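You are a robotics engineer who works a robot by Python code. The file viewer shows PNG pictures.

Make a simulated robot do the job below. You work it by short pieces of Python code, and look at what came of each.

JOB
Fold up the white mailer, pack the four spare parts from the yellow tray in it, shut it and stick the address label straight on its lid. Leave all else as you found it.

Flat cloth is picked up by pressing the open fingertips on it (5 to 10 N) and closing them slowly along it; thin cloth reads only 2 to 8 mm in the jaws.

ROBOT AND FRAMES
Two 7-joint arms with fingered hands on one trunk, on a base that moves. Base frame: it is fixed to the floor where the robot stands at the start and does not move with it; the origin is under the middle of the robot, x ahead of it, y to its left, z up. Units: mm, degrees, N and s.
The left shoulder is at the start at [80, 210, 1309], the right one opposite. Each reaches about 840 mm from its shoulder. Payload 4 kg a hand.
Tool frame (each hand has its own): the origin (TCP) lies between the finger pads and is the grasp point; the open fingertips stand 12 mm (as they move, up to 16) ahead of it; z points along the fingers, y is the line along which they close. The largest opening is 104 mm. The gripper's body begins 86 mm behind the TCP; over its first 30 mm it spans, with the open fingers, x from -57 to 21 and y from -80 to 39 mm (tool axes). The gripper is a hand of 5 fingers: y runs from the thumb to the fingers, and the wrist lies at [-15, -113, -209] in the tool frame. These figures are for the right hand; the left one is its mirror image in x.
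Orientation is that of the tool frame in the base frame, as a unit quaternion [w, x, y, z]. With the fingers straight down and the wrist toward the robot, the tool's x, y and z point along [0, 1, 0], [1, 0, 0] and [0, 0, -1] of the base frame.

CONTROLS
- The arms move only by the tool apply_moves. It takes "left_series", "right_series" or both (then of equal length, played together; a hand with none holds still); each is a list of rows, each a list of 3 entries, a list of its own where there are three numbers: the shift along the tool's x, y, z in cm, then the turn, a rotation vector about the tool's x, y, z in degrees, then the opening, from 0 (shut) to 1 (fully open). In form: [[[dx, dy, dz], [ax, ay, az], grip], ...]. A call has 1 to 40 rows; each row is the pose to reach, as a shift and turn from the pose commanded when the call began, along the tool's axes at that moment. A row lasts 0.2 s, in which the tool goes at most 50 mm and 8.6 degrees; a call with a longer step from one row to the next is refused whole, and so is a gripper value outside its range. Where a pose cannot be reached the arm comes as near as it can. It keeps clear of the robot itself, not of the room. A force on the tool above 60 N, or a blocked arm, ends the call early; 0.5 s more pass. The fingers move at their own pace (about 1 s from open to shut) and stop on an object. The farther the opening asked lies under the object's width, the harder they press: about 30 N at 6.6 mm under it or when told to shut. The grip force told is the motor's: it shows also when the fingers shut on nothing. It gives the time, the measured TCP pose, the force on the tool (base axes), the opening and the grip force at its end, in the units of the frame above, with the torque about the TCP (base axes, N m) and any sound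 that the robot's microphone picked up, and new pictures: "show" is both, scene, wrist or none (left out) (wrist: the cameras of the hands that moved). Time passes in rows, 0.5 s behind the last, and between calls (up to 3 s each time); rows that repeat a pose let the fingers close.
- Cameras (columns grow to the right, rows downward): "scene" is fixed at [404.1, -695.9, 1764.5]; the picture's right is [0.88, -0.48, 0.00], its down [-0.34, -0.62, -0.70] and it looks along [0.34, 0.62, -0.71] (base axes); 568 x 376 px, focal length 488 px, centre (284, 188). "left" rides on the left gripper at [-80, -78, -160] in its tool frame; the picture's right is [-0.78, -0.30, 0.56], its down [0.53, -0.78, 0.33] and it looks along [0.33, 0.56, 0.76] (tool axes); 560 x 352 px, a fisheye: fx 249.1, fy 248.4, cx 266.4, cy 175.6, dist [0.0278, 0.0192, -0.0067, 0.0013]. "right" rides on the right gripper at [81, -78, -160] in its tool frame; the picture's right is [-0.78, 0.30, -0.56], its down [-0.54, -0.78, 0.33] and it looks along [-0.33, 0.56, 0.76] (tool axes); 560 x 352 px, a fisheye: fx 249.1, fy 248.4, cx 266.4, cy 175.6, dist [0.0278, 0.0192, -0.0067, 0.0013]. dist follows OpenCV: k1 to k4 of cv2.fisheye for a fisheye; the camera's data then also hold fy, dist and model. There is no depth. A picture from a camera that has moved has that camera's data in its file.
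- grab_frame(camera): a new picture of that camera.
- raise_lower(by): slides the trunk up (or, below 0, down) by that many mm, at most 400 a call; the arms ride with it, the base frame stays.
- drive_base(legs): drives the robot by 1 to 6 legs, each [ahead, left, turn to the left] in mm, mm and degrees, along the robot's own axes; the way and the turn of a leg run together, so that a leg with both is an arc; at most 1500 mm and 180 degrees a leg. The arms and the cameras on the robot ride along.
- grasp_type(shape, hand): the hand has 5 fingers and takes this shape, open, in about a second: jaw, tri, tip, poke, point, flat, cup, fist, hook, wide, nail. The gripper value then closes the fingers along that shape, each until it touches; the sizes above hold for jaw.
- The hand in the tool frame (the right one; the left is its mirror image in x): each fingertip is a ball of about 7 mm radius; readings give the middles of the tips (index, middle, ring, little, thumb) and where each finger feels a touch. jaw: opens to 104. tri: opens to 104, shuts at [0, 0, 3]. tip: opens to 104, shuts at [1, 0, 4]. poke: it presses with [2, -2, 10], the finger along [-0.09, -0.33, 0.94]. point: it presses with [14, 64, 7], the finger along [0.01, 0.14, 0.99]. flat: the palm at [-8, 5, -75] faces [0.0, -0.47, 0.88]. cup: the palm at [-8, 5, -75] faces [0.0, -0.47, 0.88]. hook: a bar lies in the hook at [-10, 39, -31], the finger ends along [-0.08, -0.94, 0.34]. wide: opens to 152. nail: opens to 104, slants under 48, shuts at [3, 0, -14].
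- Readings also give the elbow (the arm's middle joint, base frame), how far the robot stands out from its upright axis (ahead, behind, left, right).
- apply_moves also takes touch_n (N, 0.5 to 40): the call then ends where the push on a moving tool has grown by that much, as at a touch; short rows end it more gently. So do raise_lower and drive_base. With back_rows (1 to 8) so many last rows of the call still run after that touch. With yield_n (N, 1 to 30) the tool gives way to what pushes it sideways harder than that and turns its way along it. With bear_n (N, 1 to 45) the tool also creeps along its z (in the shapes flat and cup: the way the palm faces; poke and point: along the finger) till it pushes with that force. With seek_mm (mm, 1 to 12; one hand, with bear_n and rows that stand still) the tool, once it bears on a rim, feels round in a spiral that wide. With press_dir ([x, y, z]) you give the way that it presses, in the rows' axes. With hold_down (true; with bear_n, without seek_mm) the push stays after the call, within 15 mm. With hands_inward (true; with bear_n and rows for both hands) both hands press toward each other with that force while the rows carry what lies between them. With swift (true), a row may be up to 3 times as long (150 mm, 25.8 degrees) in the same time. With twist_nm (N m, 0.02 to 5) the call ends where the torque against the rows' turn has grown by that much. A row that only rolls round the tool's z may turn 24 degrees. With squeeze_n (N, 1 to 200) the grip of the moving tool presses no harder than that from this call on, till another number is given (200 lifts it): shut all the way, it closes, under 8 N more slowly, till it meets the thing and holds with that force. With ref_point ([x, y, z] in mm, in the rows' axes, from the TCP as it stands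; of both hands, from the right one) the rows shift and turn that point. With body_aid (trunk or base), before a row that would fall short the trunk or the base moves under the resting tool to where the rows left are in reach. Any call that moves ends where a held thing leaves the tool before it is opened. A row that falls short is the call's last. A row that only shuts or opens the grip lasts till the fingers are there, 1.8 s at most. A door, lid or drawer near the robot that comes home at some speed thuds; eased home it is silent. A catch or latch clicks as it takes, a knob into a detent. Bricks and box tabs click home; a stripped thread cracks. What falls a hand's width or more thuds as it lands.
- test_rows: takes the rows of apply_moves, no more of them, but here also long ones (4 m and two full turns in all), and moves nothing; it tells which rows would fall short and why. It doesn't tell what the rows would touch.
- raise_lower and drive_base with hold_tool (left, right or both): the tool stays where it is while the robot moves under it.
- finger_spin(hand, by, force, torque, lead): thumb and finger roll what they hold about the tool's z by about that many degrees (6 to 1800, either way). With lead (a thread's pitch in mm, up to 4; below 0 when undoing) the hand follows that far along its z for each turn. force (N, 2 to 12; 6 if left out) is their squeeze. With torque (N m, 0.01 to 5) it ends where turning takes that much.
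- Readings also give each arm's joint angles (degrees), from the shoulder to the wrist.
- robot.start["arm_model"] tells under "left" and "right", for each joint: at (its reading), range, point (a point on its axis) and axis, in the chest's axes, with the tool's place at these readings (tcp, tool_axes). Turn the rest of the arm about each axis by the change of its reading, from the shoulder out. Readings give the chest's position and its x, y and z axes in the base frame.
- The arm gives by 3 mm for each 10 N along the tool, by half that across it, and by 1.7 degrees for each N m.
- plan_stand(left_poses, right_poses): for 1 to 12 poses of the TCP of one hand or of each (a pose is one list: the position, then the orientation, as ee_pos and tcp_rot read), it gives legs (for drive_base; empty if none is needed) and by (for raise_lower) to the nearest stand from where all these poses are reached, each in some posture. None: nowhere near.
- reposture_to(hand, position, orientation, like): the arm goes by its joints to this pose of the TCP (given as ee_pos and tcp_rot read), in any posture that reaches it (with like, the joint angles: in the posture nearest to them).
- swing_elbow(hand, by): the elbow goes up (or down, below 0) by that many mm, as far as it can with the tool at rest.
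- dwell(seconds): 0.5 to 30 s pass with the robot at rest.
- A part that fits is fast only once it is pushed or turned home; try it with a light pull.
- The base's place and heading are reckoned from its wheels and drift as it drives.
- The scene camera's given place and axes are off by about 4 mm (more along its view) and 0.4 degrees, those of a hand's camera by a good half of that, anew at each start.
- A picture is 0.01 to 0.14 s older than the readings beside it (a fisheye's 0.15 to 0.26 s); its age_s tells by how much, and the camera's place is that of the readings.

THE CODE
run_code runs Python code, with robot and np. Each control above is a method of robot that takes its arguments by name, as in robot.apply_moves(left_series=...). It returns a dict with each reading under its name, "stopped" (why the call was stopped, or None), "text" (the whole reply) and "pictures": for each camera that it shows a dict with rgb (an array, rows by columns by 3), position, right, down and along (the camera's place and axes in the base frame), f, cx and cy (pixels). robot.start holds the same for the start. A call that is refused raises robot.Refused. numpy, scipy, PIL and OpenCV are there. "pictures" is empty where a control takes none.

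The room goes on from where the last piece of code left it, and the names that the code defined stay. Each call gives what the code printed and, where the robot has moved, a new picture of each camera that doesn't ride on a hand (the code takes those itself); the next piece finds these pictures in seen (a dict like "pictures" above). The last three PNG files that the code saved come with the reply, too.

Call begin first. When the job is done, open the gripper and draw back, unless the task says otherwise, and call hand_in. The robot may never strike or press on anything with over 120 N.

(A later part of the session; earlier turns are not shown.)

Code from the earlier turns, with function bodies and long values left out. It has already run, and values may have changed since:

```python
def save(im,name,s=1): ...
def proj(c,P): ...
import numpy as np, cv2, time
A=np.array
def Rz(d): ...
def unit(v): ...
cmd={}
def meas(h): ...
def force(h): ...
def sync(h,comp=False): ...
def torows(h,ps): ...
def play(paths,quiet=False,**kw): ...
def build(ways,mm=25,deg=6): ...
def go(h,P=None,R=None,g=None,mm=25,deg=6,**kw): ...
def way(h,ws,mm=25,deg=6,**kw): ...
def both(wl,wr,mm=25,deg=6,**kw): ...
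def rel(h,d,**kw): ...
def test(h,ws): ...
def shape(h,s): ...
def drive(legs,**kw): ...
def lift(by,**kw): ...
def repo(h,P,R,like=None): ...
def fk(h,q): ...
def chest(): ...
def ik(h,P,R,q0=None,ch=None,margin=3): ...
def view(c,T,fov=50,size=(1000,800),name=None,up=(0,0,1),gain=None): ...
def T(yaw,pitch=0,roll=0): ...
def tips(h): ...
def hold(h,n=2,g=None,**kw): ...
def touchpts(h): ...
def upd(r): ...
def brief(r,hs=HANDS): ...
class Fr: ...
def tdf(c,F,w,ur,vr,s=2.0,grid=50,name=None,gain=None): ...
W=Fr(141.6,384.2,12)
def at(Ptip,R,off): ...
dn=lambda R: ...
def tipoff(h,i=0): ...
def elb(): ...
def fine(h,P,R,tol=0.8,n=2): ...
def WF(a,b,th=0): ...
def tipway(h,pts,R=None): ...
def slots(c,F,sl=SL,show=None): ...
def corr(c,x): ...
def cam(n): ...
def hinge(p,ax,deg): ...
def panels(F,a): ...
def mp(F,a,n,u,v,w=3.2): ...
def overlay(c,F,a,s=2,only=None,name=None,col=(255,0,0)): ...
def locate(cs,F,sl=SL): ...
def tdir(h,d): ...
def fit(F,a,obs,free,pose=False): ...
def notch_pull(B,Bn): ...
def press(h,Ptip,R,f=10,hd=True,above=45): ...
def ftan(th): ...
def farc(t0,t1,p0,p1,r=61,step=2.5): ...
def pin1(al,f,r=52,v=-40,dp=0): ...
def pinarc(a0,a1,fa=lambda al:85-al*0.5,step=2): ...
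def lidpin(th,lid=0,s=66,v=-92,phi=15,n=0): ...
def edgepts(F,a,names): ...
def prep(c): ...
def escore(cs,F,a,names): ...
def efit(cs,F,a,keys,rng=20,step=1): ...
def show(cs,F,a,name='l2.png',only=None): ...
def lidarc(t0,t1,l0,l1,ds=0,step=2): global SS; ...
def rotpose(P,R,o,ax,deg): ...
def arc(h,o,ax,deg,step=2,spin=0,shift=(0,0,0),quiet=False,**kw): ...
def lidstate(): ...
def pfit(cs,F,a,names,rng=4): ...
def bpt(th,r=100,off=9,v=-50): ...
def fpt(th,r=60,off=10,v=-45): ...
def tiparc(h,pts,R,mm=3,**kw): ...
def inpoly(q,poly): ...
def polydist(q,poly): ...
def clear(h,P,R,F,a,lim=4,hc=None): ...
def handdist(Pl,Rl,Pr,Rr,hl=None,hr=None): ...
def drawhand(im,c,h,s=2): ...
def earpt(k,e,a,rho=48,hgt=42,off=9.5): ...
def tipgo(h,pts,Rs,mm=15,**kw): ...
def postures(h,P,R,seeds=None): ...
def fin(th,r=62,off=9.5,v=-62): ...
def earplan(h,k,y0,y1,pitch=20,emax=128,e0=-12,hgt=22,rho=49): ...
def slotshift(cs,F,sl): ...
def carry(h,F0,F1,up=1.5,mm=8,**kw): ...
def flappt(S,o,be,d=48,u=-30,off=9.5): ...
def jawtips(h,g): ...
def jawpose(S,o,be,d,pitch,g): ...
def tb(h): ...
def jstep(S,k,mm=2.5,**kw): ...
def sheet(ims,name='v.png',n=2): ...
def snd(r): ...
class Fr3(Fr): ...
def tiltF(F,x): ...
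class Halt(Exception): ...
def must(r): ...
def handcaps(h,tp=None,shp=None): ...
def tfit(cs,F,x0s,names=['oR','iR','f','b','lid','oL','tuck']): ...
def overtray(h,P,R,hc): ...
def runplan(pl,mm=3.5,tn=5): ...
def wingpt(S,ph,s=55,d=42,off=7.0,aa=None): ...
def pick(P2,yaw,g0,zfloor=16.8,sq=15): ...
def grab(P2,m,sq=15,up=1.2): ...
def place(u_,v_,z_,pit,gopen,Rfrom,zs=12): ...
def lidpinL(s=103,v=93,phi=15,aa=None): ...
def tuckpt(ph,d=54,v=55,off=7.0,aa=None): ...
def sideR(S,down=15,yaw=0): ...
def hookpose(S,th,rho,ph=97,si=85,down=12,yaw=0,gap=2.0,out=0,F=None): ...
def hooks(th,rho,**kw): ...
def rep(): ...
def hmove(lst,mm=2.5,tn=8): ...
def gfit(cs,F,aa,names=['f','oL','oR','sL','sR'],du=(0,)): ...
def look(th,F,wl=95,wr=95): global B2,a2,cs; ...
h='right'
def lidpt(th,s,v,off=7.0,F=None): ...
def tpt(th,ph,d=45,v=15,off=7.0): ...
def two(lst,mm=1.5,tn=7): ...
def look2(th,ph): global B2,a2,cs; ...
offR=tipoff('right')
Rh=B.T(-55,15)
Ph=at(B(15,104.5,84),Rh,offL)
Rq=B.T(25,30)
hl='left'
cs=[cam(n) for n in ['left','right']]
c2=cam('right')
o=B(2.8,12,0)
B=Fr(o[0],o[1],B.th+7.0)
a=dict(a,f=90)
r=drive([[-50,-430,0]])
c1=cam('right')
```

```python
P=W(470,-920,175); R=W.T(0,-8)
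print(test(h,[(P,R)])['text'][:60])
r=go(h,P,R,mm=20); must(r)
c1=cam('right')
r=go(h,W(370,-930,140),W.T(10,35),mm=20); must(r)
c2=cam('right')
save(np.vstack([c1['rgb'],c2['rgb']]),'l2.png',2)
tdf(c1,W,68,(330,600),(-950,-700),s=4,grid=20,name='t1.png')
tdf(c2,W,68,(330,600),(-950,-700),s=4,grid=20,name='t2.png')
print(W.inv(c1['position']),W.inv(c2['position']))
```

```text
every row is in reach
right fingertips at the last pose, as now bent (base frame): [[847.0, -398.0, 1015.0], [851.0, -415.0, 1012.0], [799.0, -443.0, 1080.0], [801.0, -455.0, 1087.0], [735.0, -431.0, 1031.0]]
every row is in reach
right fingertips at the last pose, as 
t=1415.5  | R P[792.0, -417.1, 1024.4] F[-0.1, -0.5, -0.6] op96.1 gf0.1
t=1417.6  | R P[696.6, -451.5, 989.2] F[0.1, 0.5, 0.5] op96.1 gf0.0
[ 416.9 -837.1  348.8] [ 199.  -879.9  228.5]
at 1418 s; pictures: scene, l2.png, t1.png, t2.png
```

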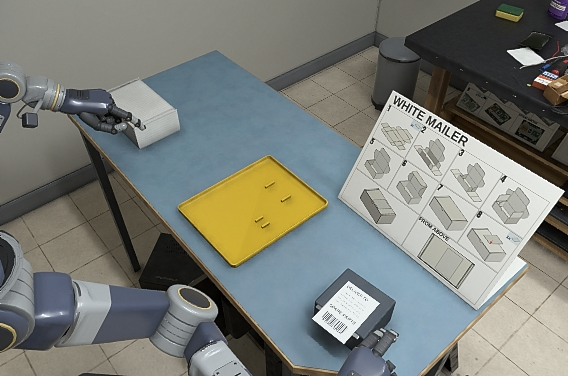

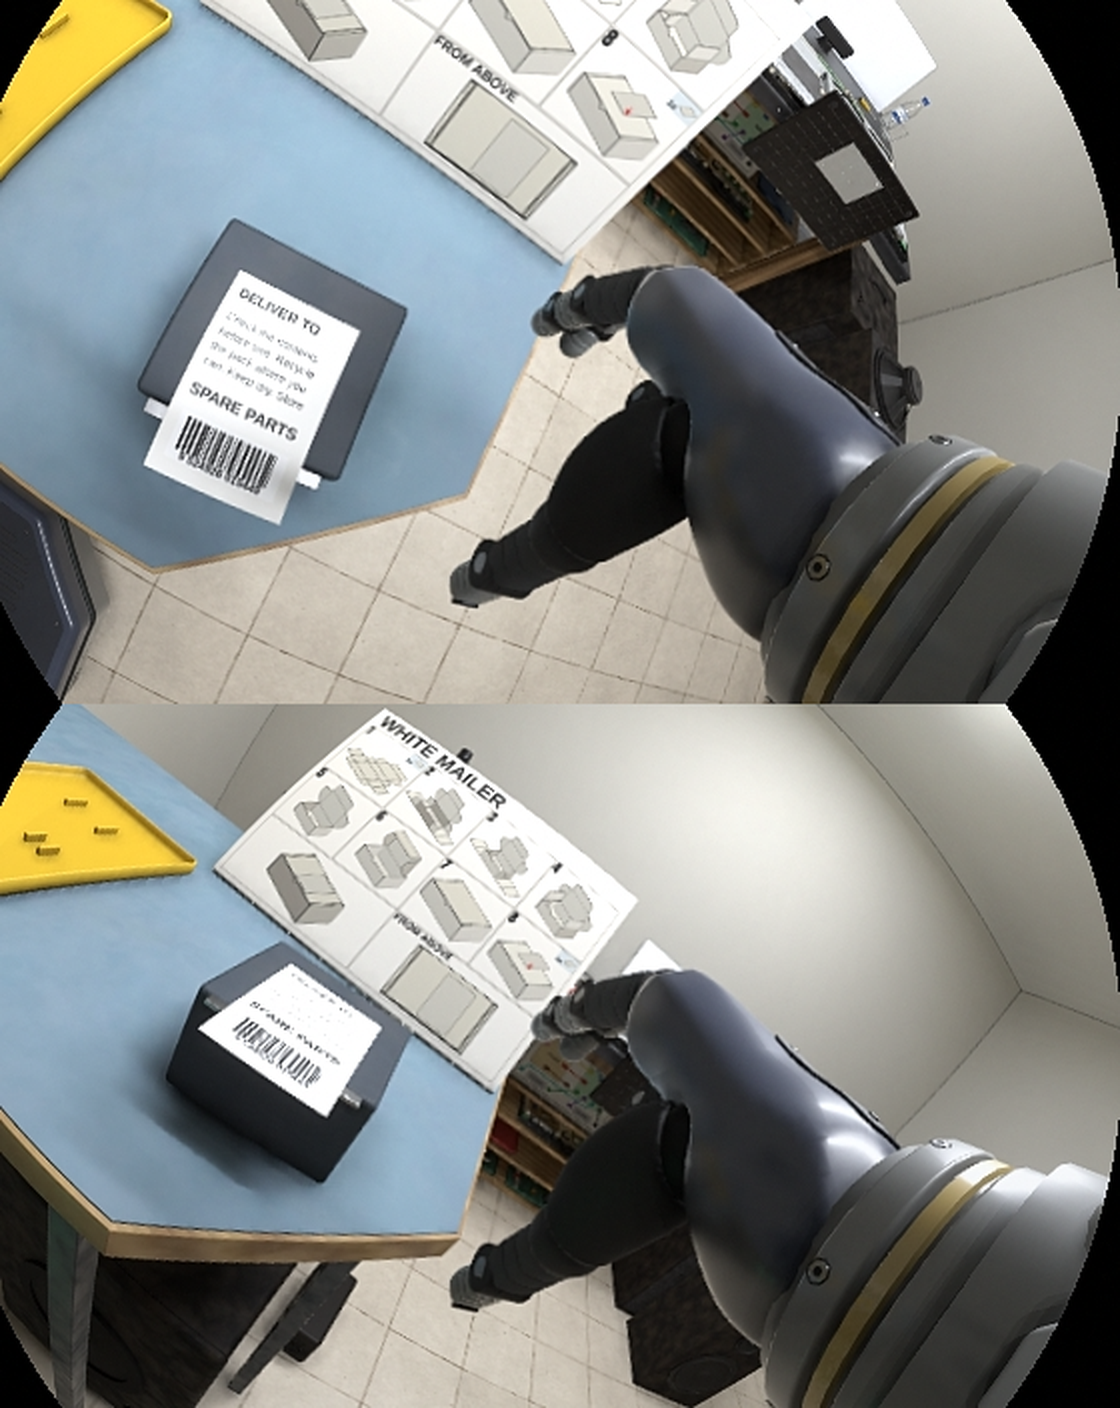

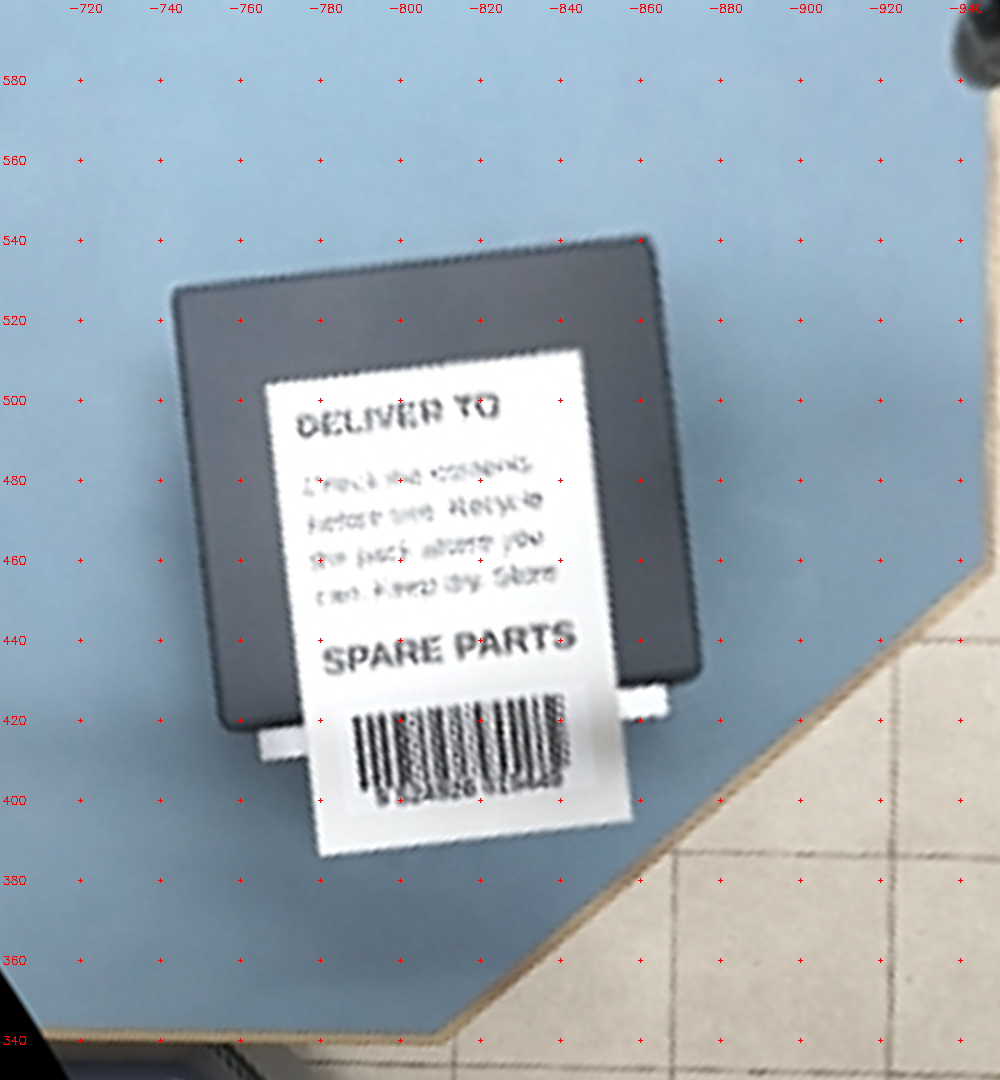

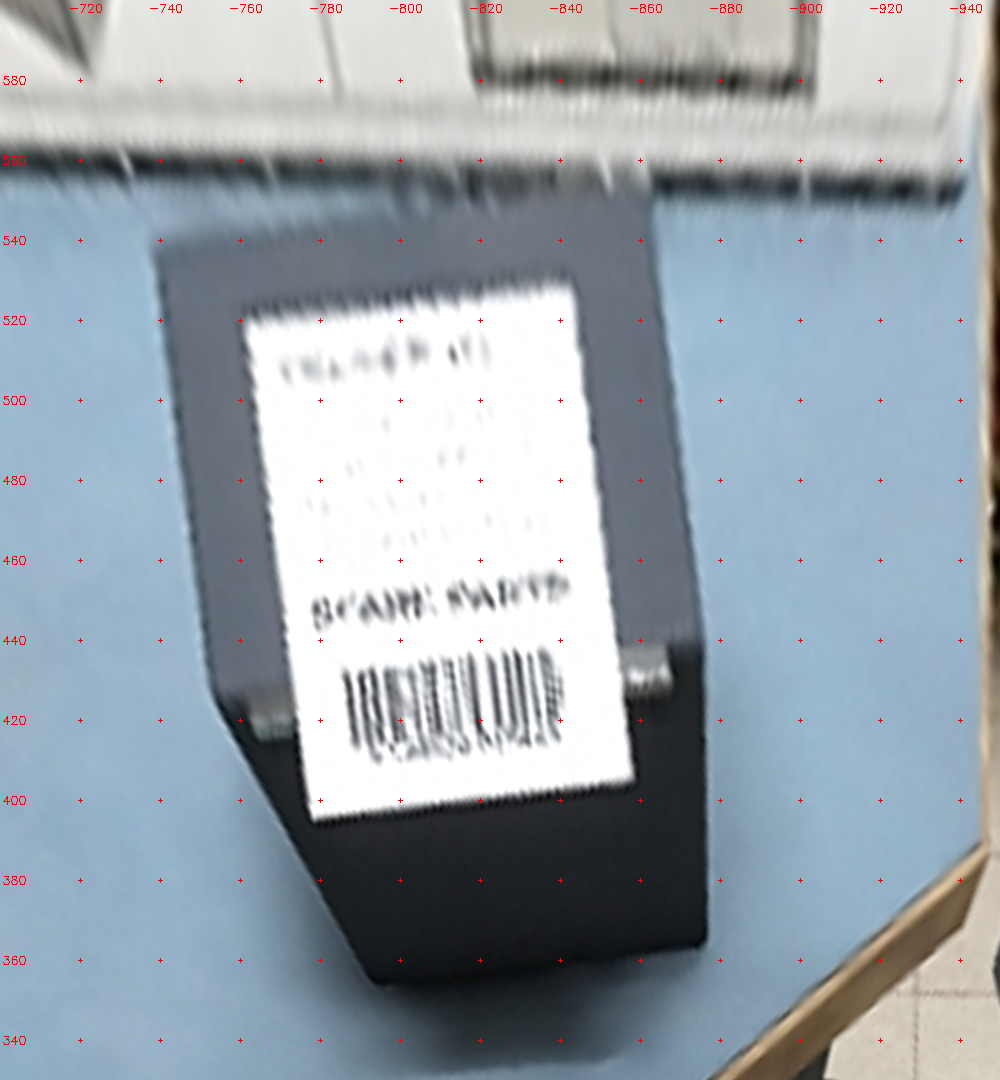

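```python
def tri2(pairs):
    M=np.zeros((3,3)); b=np.zeros(3)
    for c,Q in pairs:
        d=unit(Q-c['position']); N=np.eye(3)-np.outer(d,d); M+=N; b+=N@c['position']
    X=np.linalg.solve(M,b); return X,[np.linalg.norm(np.cross(unit(Q-c['position']),X-c['position'])) for c,Q in pairs]
q1=[(264,383),(583,348),(634,820),(318,857)]; q2=[(243,318),(574,283),(636,780),(310,823)]
LC=[]
for p1,p2 in zip(q1,q2):
    X,e=tri2([(c1,W(600-p1[1]/4,-700-p1[0]/4,68)),(c2,W(600-p2[1]/4,-700-p2[0]/4,68))]); LC.append(X); print(W.inv(X).round(1),np.round(e,1))
LC=A(LC)
print('len',np.linalg.norm(LC[0]-LC[3]),np.linalg.norm(LC[1]-LC[2]),'wid',np.linalg.norm(LC[0]-LC[1]),np.linalg.norm(LC[3]-LC[2]))
ax=unit((LC[0]+LC[1]-LC[2]-LC[3])*A([1,1,0])); Lyaw=np.degrees(np.arctan2(ax[1],ax[0])); print(Lyaw)
Ln=(LC[2]+LC[3])/2
def flipR(yaw,tilt=0):
    z=Rz(yaw)@A([np.cos(np.radians(tilt)),0,-np.sin(np.radians(tilt))]); y=Rz(yaw)@A([-np.sin(np.radians(tilt)),0,-np.cos(np.radians(tilt))])
    return np.c_[np.cross(y,z),y,z]
Rg=flipR(Lyaw); print(Rg.round(2))
print(r['right_joint angles'])
ps=postures(h,Ln-ax*60+A([0,0,10]),Rg)
```

```text
[ 501.2 -768.2   77.6] [0.3 0.3]
[ 509.8 -845.6   77.4] [0.1 0.1]
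[ 395.7 -858.9   75.1] [1. 1.]
[ 386.6 -781.1   74.3] [0.4 0.4]
len 115.4061877072744 114.89688427305381 wid 77.84698688629142 78.3430325418776
18.573877336260473
[[ 0.3  0.   0.9]
 [-0.9  0.   0.3]
 [ 0.  -1.   0. ]]
[19.5, 46.6, 70.5, 81.7, 29.9, -101.9, -85.3]
[  94.   89. -139.  107.  -52.  -15.  -48.] 0.0 elbow [ -68. -935.  409.]
[  97.   86. -136.  107.  -43.  -12.  -60.] 0.0 elbow [ -85. -932.  394.]
[ 92.  -2. -39. 107.  44. -77. 121.] 0.0 elbow [ -48. -608.  100.]
[ 32.  -2.  19. 107.  45. -75. 123.] 0.0 elbow [ -57. -615.  100.]
at 1418 s; pictures: none, as the robot has not moved
```

```python
Pa=W(330,-830,230)
Rg=flipR(Lyaw)
Rm1=flipR(Lyaw,35)@Rz(-170); Rm2=flipR(Lyaw,25)@Rz(-90); Rm3=flipR(Lyaw,10)@Rz(-30)
print((W.R.T@Rm2).round(2))
ws=[(Pa,Rm1),(Pa,Rm2),(Pa,Rm3),(Pa,Rg),(Ln-ax*50+A([0,0,30]),Rg),(Ln-ax*40,Rg),(Ln+ax*3,Rg),(Ln+A([0,0,60]),Rg)]
test(h,ws);
```

```text
[[ 0.4  0.1  0.9]
 [ 0.1 -1.   0.1]
 [ 0.9 -0.  -0.4]]
right hand would fall short: row 4, 5, 6, 7, 8 (row 4: joint 1, 7 at its end (1 is at the shoulder); short by 2.0 mm and 26.0 degrees; another posture of the arm reaches the last pose; with body_aid the robot looks for a place from which the rows are in reach)
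right fingertips at the last pose, as now bent (base frame): [[699.0, -345.0, 926.0], [696.0, -328.0, 925.0], [635.0, -331.0, 991.0], [624.0, -322.0, 992.0], [696.0, -337.0, 1043.0]]
at 1420 s; pictures: scene
```

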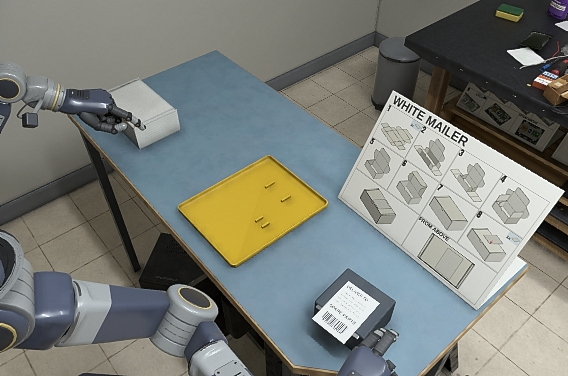

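```python
r=hold(h,3,g=.3)
for Pa in [W(390,-800,175),W(380,-740,170)]:
    ws=[(Pa,Rm1),(Pa,Rm2),(Pa,Rm3),(Pa,Rg),(Ln-ax*50+A([0,0,60]),Rg),(Ln-ax*40,Rg),(Ln+ax*3,Rg),(Ln+A([0,0,60]),Rg)]
    test(h,ws);
```

```text
t=1424.0  | R P[696.8, -451.2, 989.2] F[-0.4, 0.5, -0.1] op30.6 gf0.0
    left_mean force: [0.26, -0.18, 0.1]
    right_mean force: [0.24, -0.02, -0.04]
every row is in reach
right fingertips at the last pose, as now bent (base frame): [[701.0, -345.0, 961.0], [696.0, -328.0, 962.0], [635.0, -331.0, 991.0], [624.0, -322.0, 992.0], [697.0, -337.0, 1008.0]]
right hand would fall short: row 5 (row 5: joint 1, 7 at its end (1 is at the shoulder); short by 79.0 mm and 0.0 degrees; another posture of the arm reaches the last pose; with body_aid the robot looks for a place from which the rows are in reach)
right fingertips at the last pose, as now bent (base frame): [[701.0, -345.0, 961.0], [696.0, -328.0, 962.0], [635.0, -331.0, 991.0], [624.0, -322.0, 992.0], [697.0, -337.0, 1008.0]]
at 1424 s; pictures: scene
```

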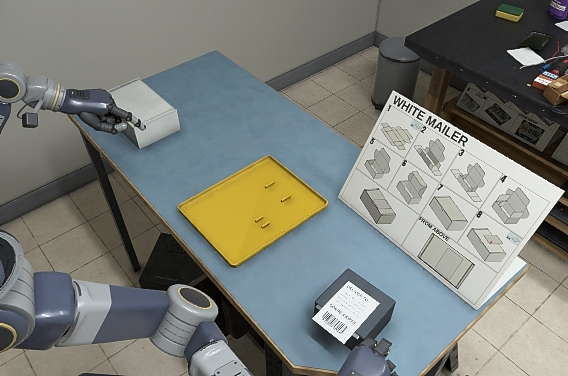

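```python
r=go(h,W(400,-880,175),W.T(10,40),mm=15); must(r)
r=drive([[-80,0,0]],hold_tool='right'); sync('left'); sync('right')
Pa=W(390,-800,175)
ws=[(Pa,Rm1),(Pa,Rm2),(Pa,Rm3),(Pa,Rg),(Ln-ax*50+A([0,0,60]),Rg)]
t=test(h,ws+[(Ln-ax*40,Rg),(Ln+ax*3,Rg),(Ln+A([0,0,60]),Rg)])
if 'every row' in t['text']:
    r=way(h,ws,mm=15,deg=6); must(r)
    print(r['right_joint angles']); elb()
    c3=cam('right'); save(c3['rgb'],'l.png',2)
```

```text
t=1425.4  | R P[714.5, -392.5, 1024.6] F[0.5, -0.1, -0.3] op30.9 gf0.2
t=1427.8  | L P[410.9, 235.2, 1052.6] F[0.1, 0.2, -0.2] op0.0 gf0.1 | R P[714.2, -392.8, 1024.2] F[0.8, -0.4, -0.9] op30.9 gf0.0
base [40.7, -74.9, 12.1]
every row is in reach
right fingertips at the last pose, as now bent (base frame): [[702.0, -345.0, 961.0], [696.0, -328.0, 962.0], [635.0, -332.0, 991.0], [625.0, -322.0, 992.0], [698.0, -337.0, 1008.0]]
t=1437.8  | R P[648.4, -355.2, 984.5] F[-0.1, -0.4, 0.1] op30.9 gf0.0
[-2.8, 94.4, 127.8, 101.0, -34.6, -77.8, 51.4]
elbows [array([-108.,  -69.,  137.]), array([ 180., -608.,  433.])]
at 1438 s; pictures: scene, l.png
```

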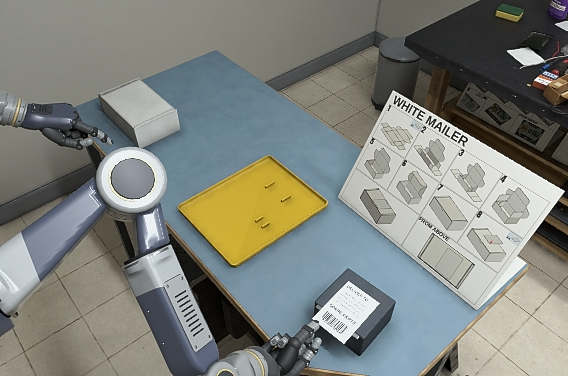

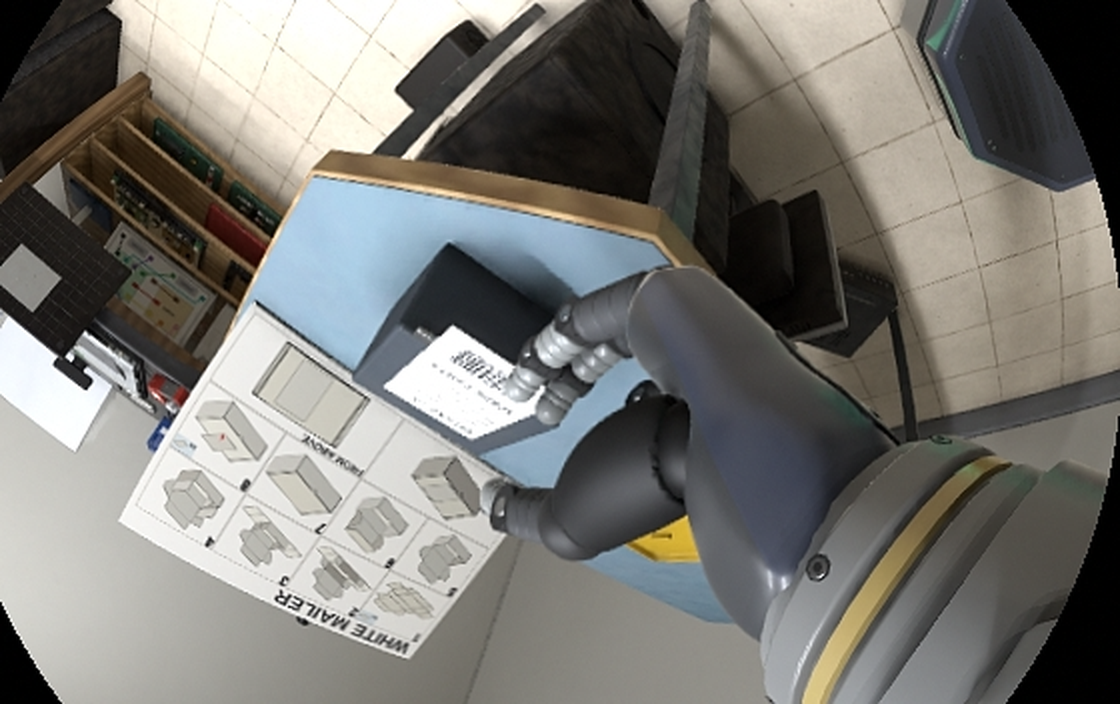

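```python
import cv2
def quadov(c,Q,s=4,crop=None,col=(255,0,0),im=None):
    if im is None: im=cv2.resize(c['rgb'],None,fx=s,fy=s,interpolation=cv2.INTER_CUBIC).copy()
    pts=np.vstack([np.linspace(Q[i],Q[(i+1)%len(Q)],14,endpoint=False) for i in range(len(Q))])
    uv=A([proj(c,p_) for p_ in pts]).reshape(-1,2)
    for u_,v_ in uv: cv2.circle(im,(int(round((u_+.5)*s-.5)),int(round((v_+.5)*s-.5))),2,col,-1)
    return im,uv
def cropto(im,uv,s=4,m=45):
    x0,y0=np.maximum((uv.min(0)-m)*s,0).astype(int); x1,y1=((uv.max(0)+m)*s).astype(int)
    return im[y0:y1,x0:x1]
r=go(h,Ln-ax*32+A([0,0,1]),Rg,mm=8,touch_n=3); must(r)
fine(h,Ln-ax*32+A([0,0,1]),Rg)
c4=cam('right')
for c,n in [(c3,'t1.png'),(c4,'t2.png')]:
    im,uv=quadov(c,LC,s=6); save(cropto(im,uv,6,35)[::-1,::-1].copy(),n)
```

```text
t=1440.6  | R P[665.2, -347.6, 925.2] F[0.9, 1.1, 0.7] op30.9 gf0.1
at 1442 s; pictures: scene, t1.png, t2.png
```

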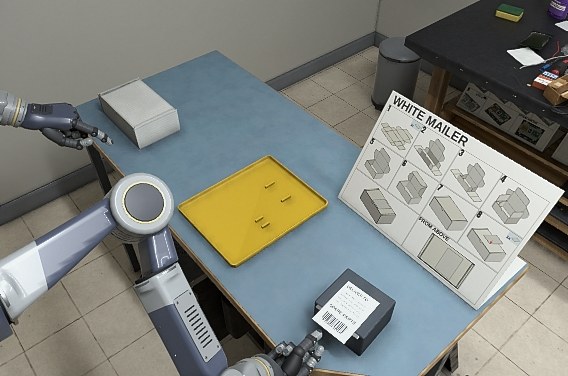

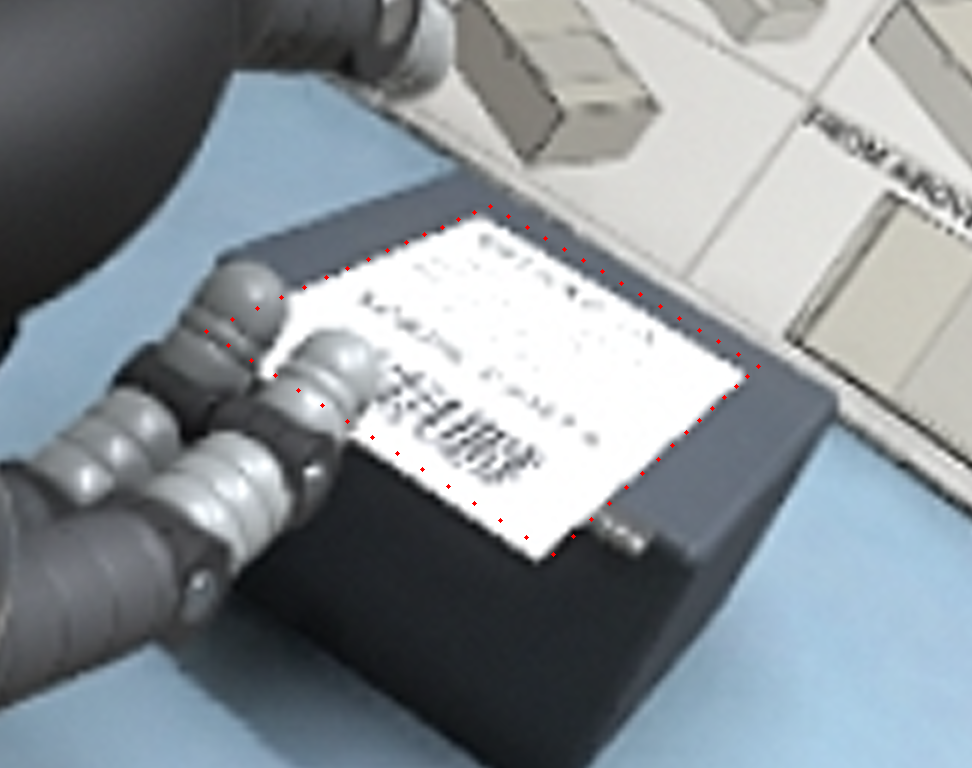

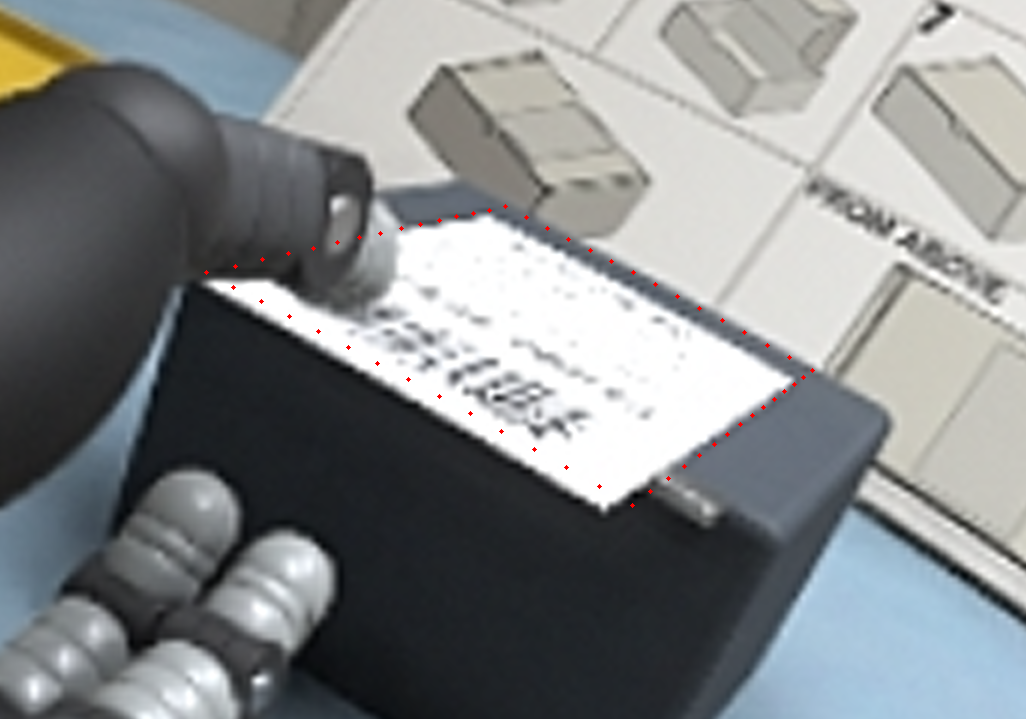

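```python
from scipy.optimize import least_squares
def pj(c,P): return A(proj(c,P)).reshape(-1)[:2]
ob=[(c3,0,(-6,11)),(c3,1,(-14,10)),(c3,2,(-15,8)),(c4,0,(-15,7)),(c4,1,(-17,11)),(c4,2,(-26,7))]
tg=[(c,i,pj(c,LC[i])-A(d_)/6.) for c,i,d_ in ob]
Lc=LC.mean(0)
def mv(x): return (LC-Lc)@Rz(x[3]).T+Lc+x[:3]
s_=least_squares(lambda x: np.concatenate([pj(c,mv(x)[i])-t_ for c,i,t_ in tg]+[[x[3]*0.3]]),np.zeros(4)); print(s_.x,(W.R.T@s_.x[:3]),s_.fun.round(2))
LC2=mv(s_.x); print([W.inv(q).round(1) for q in LC2])
print(r['right_fingertips'])
```

```text
[ 0.2  2.6 -3.7 -0.3] [ 0.8  2.5 -3.7] [ 0.7  0.5 -0.1  0.5  0.6  0.3 -0.6 -0.6 -0.3  0.2 -0.3 -0.6 -0.1]
[array([ 502.2, -765.9,   73.9]), array([ 510.4, -843.3,   73.7]), array([ 396.2, -856.2,   71.3]), array([ 387.5, -778.4,   70.6])]
[[8.7, 23.2, 3.7], [-9.0, 22.6, 3.9], [-25.2, -7.1, -55.2], [-36.7, -8.0, -61.3], [0.5, -23.7, 3.6]]
at 1442 s; pictures: none, as the robot has not moved
```

```python
LC=LC2; Ln=(LC[2]+LC[3])/2; ax=unit((LC[0]+LC[1]-LC[2]-LC[3])*A([1,1,0])); Lyaw=np.degrees(np.arctan2(ax[1],ax[0])); Rg=flipR(Lyaw)
Pg=Ln+ax*4.5+A([0,0,0.8])
fine(h,Pg-ax*20,Rg)
r=go(h,cmd[h][0]+ax*20,cmd[h][1],mm=2.5,touch_n=2.5); must(r)
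print(meas(h)[0]-Pg)
for g_ in [.16,.08]:
    r=hold(h,2,g=g_)
c4=cam('right'); im,uv=quadov(c4,LC,s=6); save(cropto(im,uv,6,35)[::-1,::-1].copy(),'t1.png')
r=hold(h,4,g=0.0,squeeze_n=12); print(r['right_fingertips'])
c5=cam('right'); im,uv=quadov(c5,LC,s=6); save(cropto(im,uv,6,35)[::-1,::-1].copy(),'t2.png')
```

```text
t=1445.4  | R P[700.2, -332.1, 920.5] F[-0.8, 0.2, -0.3] op30.9 gf0.0
[ 1.1  0.2 -1.3]
t=1446.7  | R P[700.8, -332.0, 922.2] F[0.1, -0.2, -0.2] op14.3 gf0.0
    left_mean force: [-0.11, 0.0, 0.16]
    right_mean force: [0.1, -0.13, 0.15]
t=1448.4  | R P[699.6, -331.8, 925.9] F[-0.8, -0.1, 5.4] op9.1 gf9.7 touch[None, [697.3, -322.5, 927.1], None, None, [700.3, -331.7, 926.6]]
    left_mean force: [-0.11, 0.22, -0.09]
    right_mean force: [0.27, -0.21, 3.66]
t=1449.4  | R P[699.1, -332.2, 925.8] F[-1.7, -0.9, 7.2] op6.2 gf12.0 touch[[703.0, -339.1, 926.6], [696.9, -322.4, 926.0], None, None, [700.6, -332.0, 926.8]]
    left_mean force: [-0.01, -0.25, -0.14]
    right_mean force: [-1.1, -0.47, 6.15]
[[8.1, 5.3, 2.1], [-10.1, 3.9, 0.6], [-25.2, -3.7, -64.8], [-36.6, -6.2, -69.7], [0.7, -6.5, 2.0]]
at 1449 s; pictures: scene, t1.png, t2.png
```

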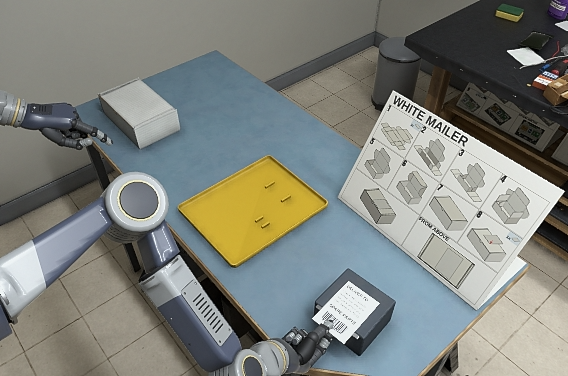

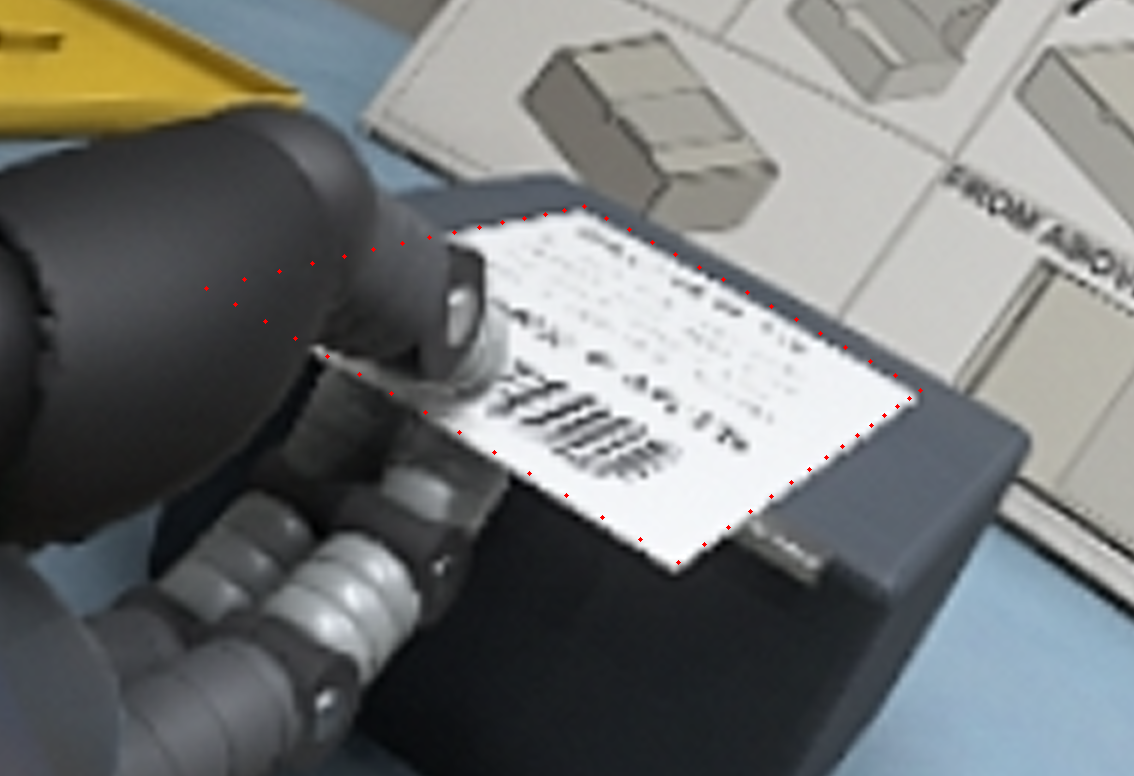

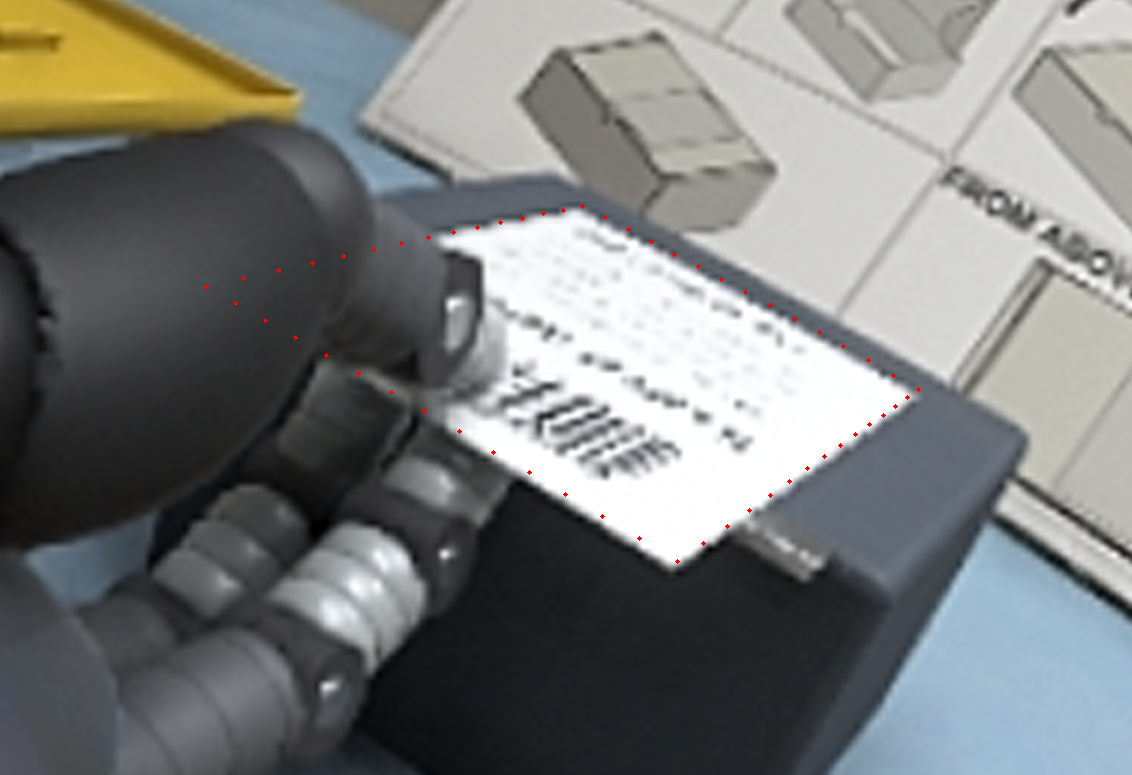

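```python
r=go(h,cmd[h][0]+A([0,0,4.5]),cmd[h][1],mm=1.5)
r=hold(h,4); print(r['right_fingertips'])
c5=cam('right')
def lab_corners(c,guess,s=6):
    pass
im=cv2.resize(c5['rgb'],None,fx=8,fy=8,interpolation=cv2.INTER_CUBIC)
uv=A([pj(c5,q) for q in LC]); x0,y0=(uv.min(0)-12).astype(int); x1,y1=(uv.max(0)+12).astype(int); print(x0,y0,x1,y1)
save(im[y0*8:y1*8,x0*8:x1*8].copy(),'t1.png')
Lf=Fr(Ln[0],Ln[1],Lyaw)
tdf(c5,Lf,76.6,(-30,130),(-60,60),s=6,grid=10,name='t2.png')
print([Lf.inv(t).round(1) for t in tips(h)])
```

```text
t=1450.4  | R P[700.9, -331.0, 926.6] F[0.1, -1.0, -0.2] op5.1 gf11.9 touch[[705.6, -338.4, 925.9], [699.3, -321.9, 925.7], None, None, [701.5, -330.5, 926.8]]
t=1451.3  | R P[700.9, -330.9, 926.6] F[-0.6, 0.2, 1.2] op5.1 gf12.0 touch[[706.5, -337.2, 926.4], [699.5, -321.9, 926.1], None, None, [702.2, -329.7, 926.5]]
    left_mean force: [-0.28, -0.3, 0.08]
    right_mean force: [0.15, 0.0, 0.22]
[[7.2, 6.2, 2.7], [-9.2, 6.2, 2.5], [-25.2, -3.7, -64.8], [-36.6, -6.2, -69.7], [-0.1, -4.5, 1.1]]
169 177 313 262
[array([ 9.4, -6.4, 70.4]), array([ 9.2, 10. , 70.4]), array([-58.2,  25.9,  79.8]), array([-63.1,  37.4,  82.3]), array([ 7.7,  0.9, 81.1])]
at 1451 s; pictures: scene, t1.png, t2.png
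```

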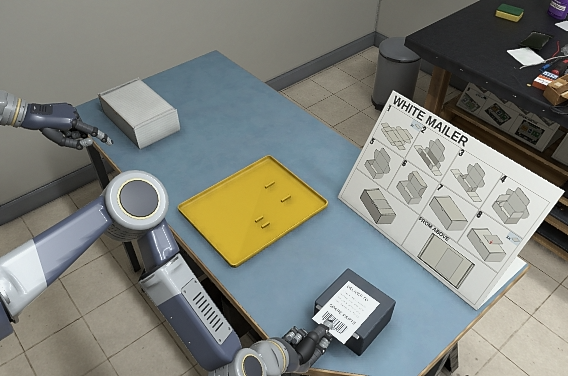

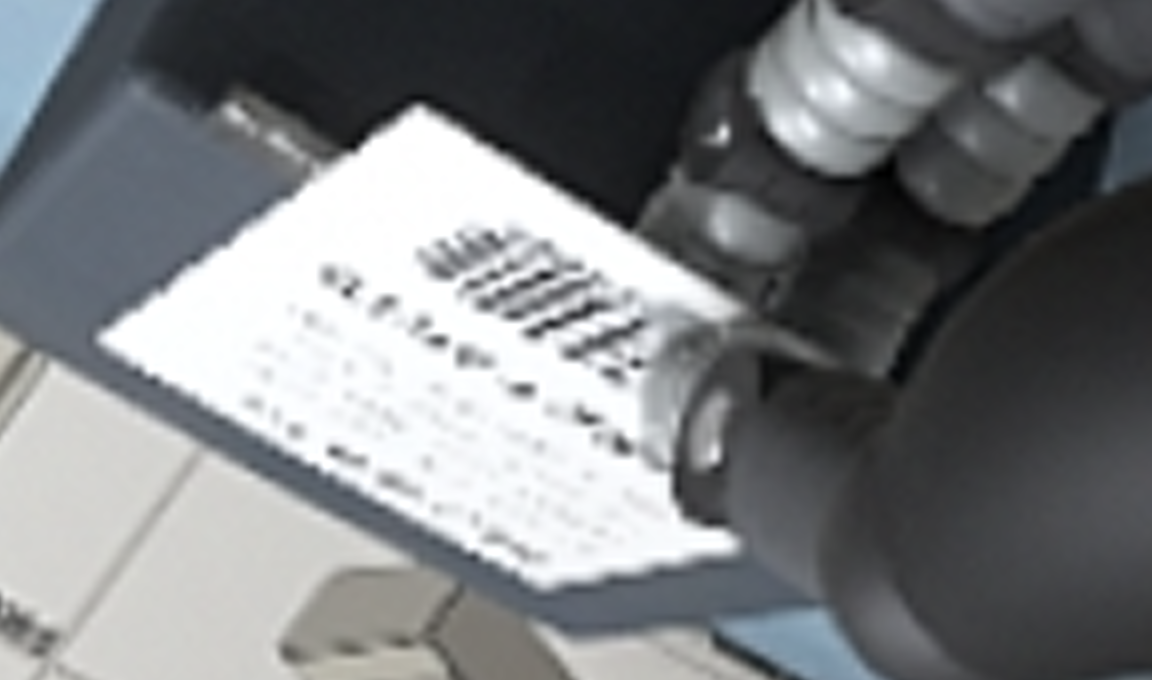

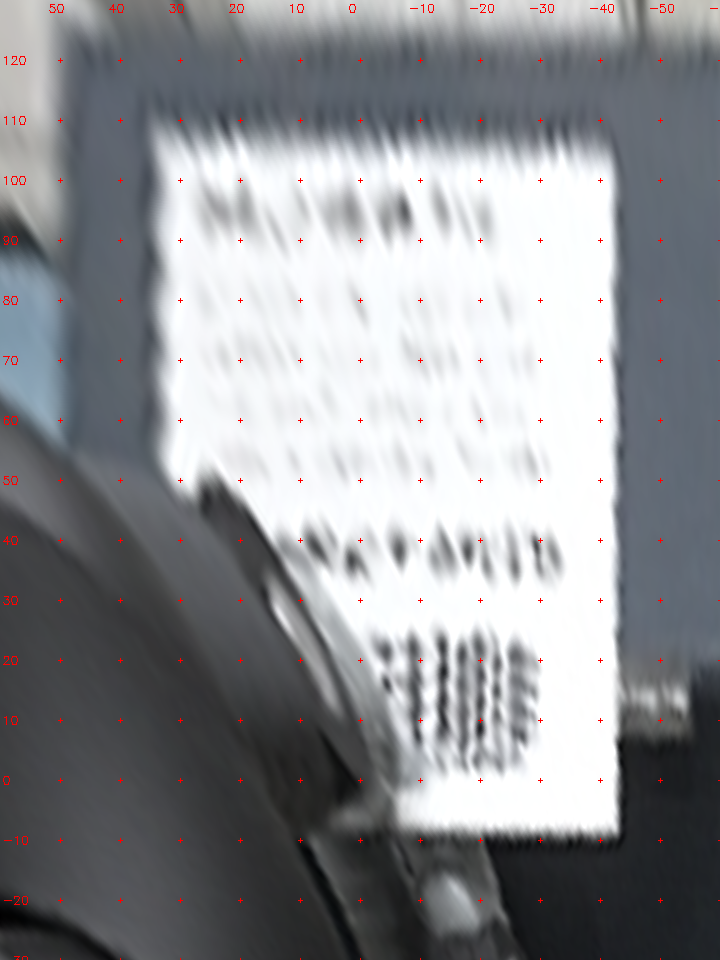

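```python
r=hold(h,3,g=.18)
Pg=Lf(-3.5,-4.2,76.0)
fine(h,Pg,Rg)
print(Lf.inv(meas(h)[0]))
r=hold(h,2,g=.09)
r=hold(h,4,g=0.0,squeeze_n=20); print(r['right_fingertips'])
r=hold(h,4)
c5=cam('right')
tdf(c5,Lf,76.0,(-30,130),(-60,60),s=6,grid=10,name='t2.png')
print([Lf.inv(t).round(1) for t in tips(h)], [None if t is None else Lf.inv(A(t)).round(1) for t in touchpts(h)])
```

```text
t=1453.0  | R P[697.7, -330.5, 925.6] F[0.2, -1.3, -0.5] op18.2 gf0.1
    left_mean force: [0.17, -0.13, 0.12]
    right_mean force: [-0.06, 0.15, -0.01]
[-3.2 -5.6 74.4]
t=1455.9  | R P[693.7, -339.9, 924.7] F[0.7, -0.3, 0.0] op9.8 gf0.0
    left_mean force: [-0.08, -0.03, 0.06]
    right_mean force: [-0.18, 0.09, 0.0]
t=1457.4  | R P[693.7, -339.9, 924.7] F[0.2, -0.6, 0.0] op0.0 gf20.6 touch[[700.0, -348.5, 924.3], [692.3, -326.1, 925.7], None, None, [696.2, -339.8, 925.2]]
    left_mean force: [-0.05, -0.11, 0.0]
    right_mean force: [0.05, -0.06, -0.08]
[[10.5, 5.6, 4.1], [-13.4, 3.3, 3.4], [-25.1, -6.6, -62.5], [-36.3, -7.7, -67.5], [1.0, -5.2, 2.7]]
t=1458.4  | R P[693.7, -339.9, 924.6] F[0.3, 0.2, -0.8] op0.0 gf20.3 touch[[699.9, -348.0, 925.0], [694.5, -332.1, 925.8], None, None, [696.7, -340.0, 925.6]]
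    left_mean force: [0.13, -0.05, -0.17]
    right_mean force: [-0.02, 0.04, -0.22]
[array([ -1. , -15.5,  71.1]), array([-0. ,  1.3, 71. ]), array([-69.4,  19.6,  78.2]), array([-74.2,  31.5,  80.7]), array([ 0.2, -6.4, 81. ])] [array([  0.3, -15.1,  75. ]), array([ 0.2,  1.7, 75.8]), None, None, array([-0.2, -6.5, 75.6])]
at 1458 s; pictures: scene, t2.png
```

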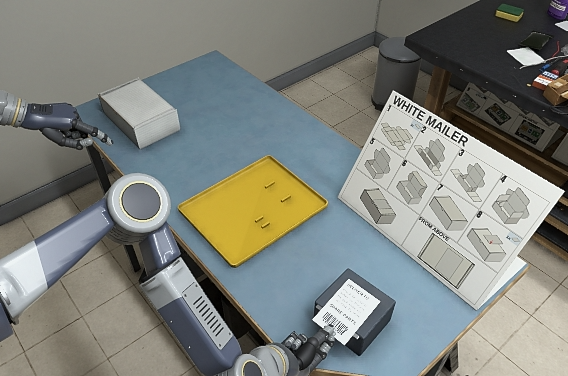

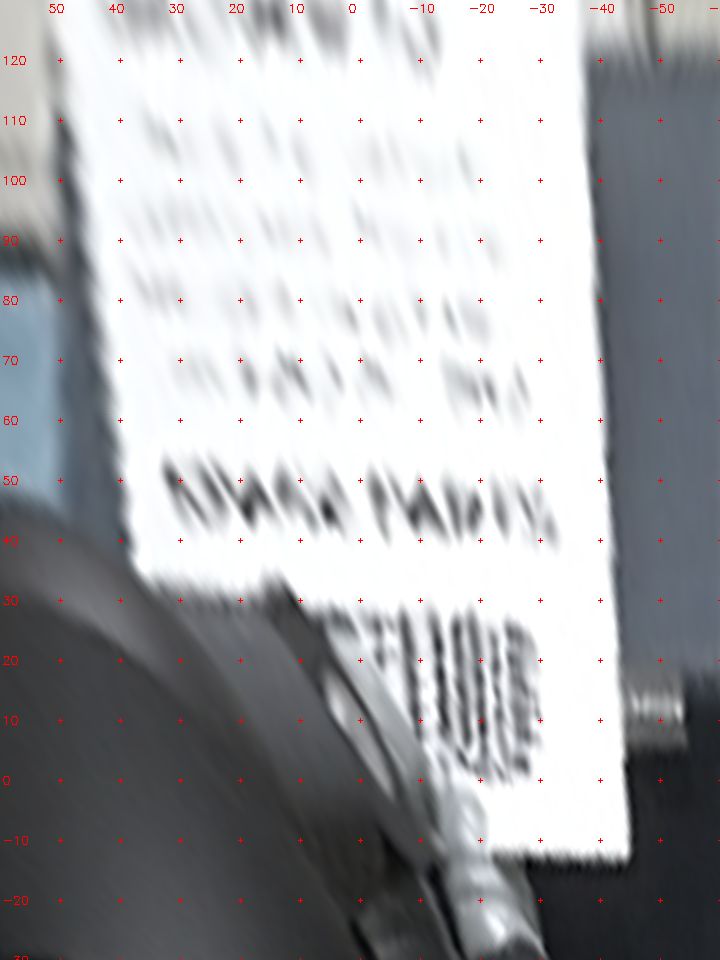

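```python
r=go(h,cmd[h][0]+A([0,0,10.])-ax*5,cmd[h][1],mm=2,touch_n=3); must(r)
r=go(h,cmd[h][0]+A([0,0,50.])-ax*20,cmd[h][1],mm=6,touch_n=3); must(r)
r=hold(h,3); print(r['right_fingertips'])
c6=cam('right'); save(c6['rgb'],'l.png',2)
im=cv2.resize(c6['rgb'],None,fx=8,fy=8,interpolation=cv2.INTER_CUBIC)
save(im[170*8:280*8,160*8:310*8].copy(),'t1.png')
```

```text
t=1460.1  | R P[688.4, -340.5, 934.7] F[1.0, 0.2, 1.3] op0.0 gf19.9 touch[[692.9, -345.3, 935.9], [688.7, -331.0, 935.7], None, None, [690.6, -338.4, 935.5]]
t=1462.8  | R P[667.5, -345.9, 983.9] F[-0.2, -0.2, 0.1] op0.0 gf20.2 touch[[672.9, -352.9, 983.2], [665.7, -335.9, 985.9], None, None, [671.1, -345.9, 985.0]]
t=1463.9  | R P[667.6, -346.0, 983.8] F[0.1, -0.2, 0.3] op0.0 gf20.2 touch[[671.4, -349.5, 981.9], [667.6, -338.2, 984.2], None, None, [670.1, -344.7, 983.7]]
    left_mean force: [-0.01, 0.24, 0.23]
    right_mean force: [-0.01, -0.13, 0.22]
[[4.5, 6.0, 4.1], [-9.1, 4.1, 2.6], [-25.3, -3.5, -66.3], [-37.2, -6.0, -71.1], [0.7, -5.3, 2.1]]
at 1464 s; pictures: scene, l.png, t1.png
```

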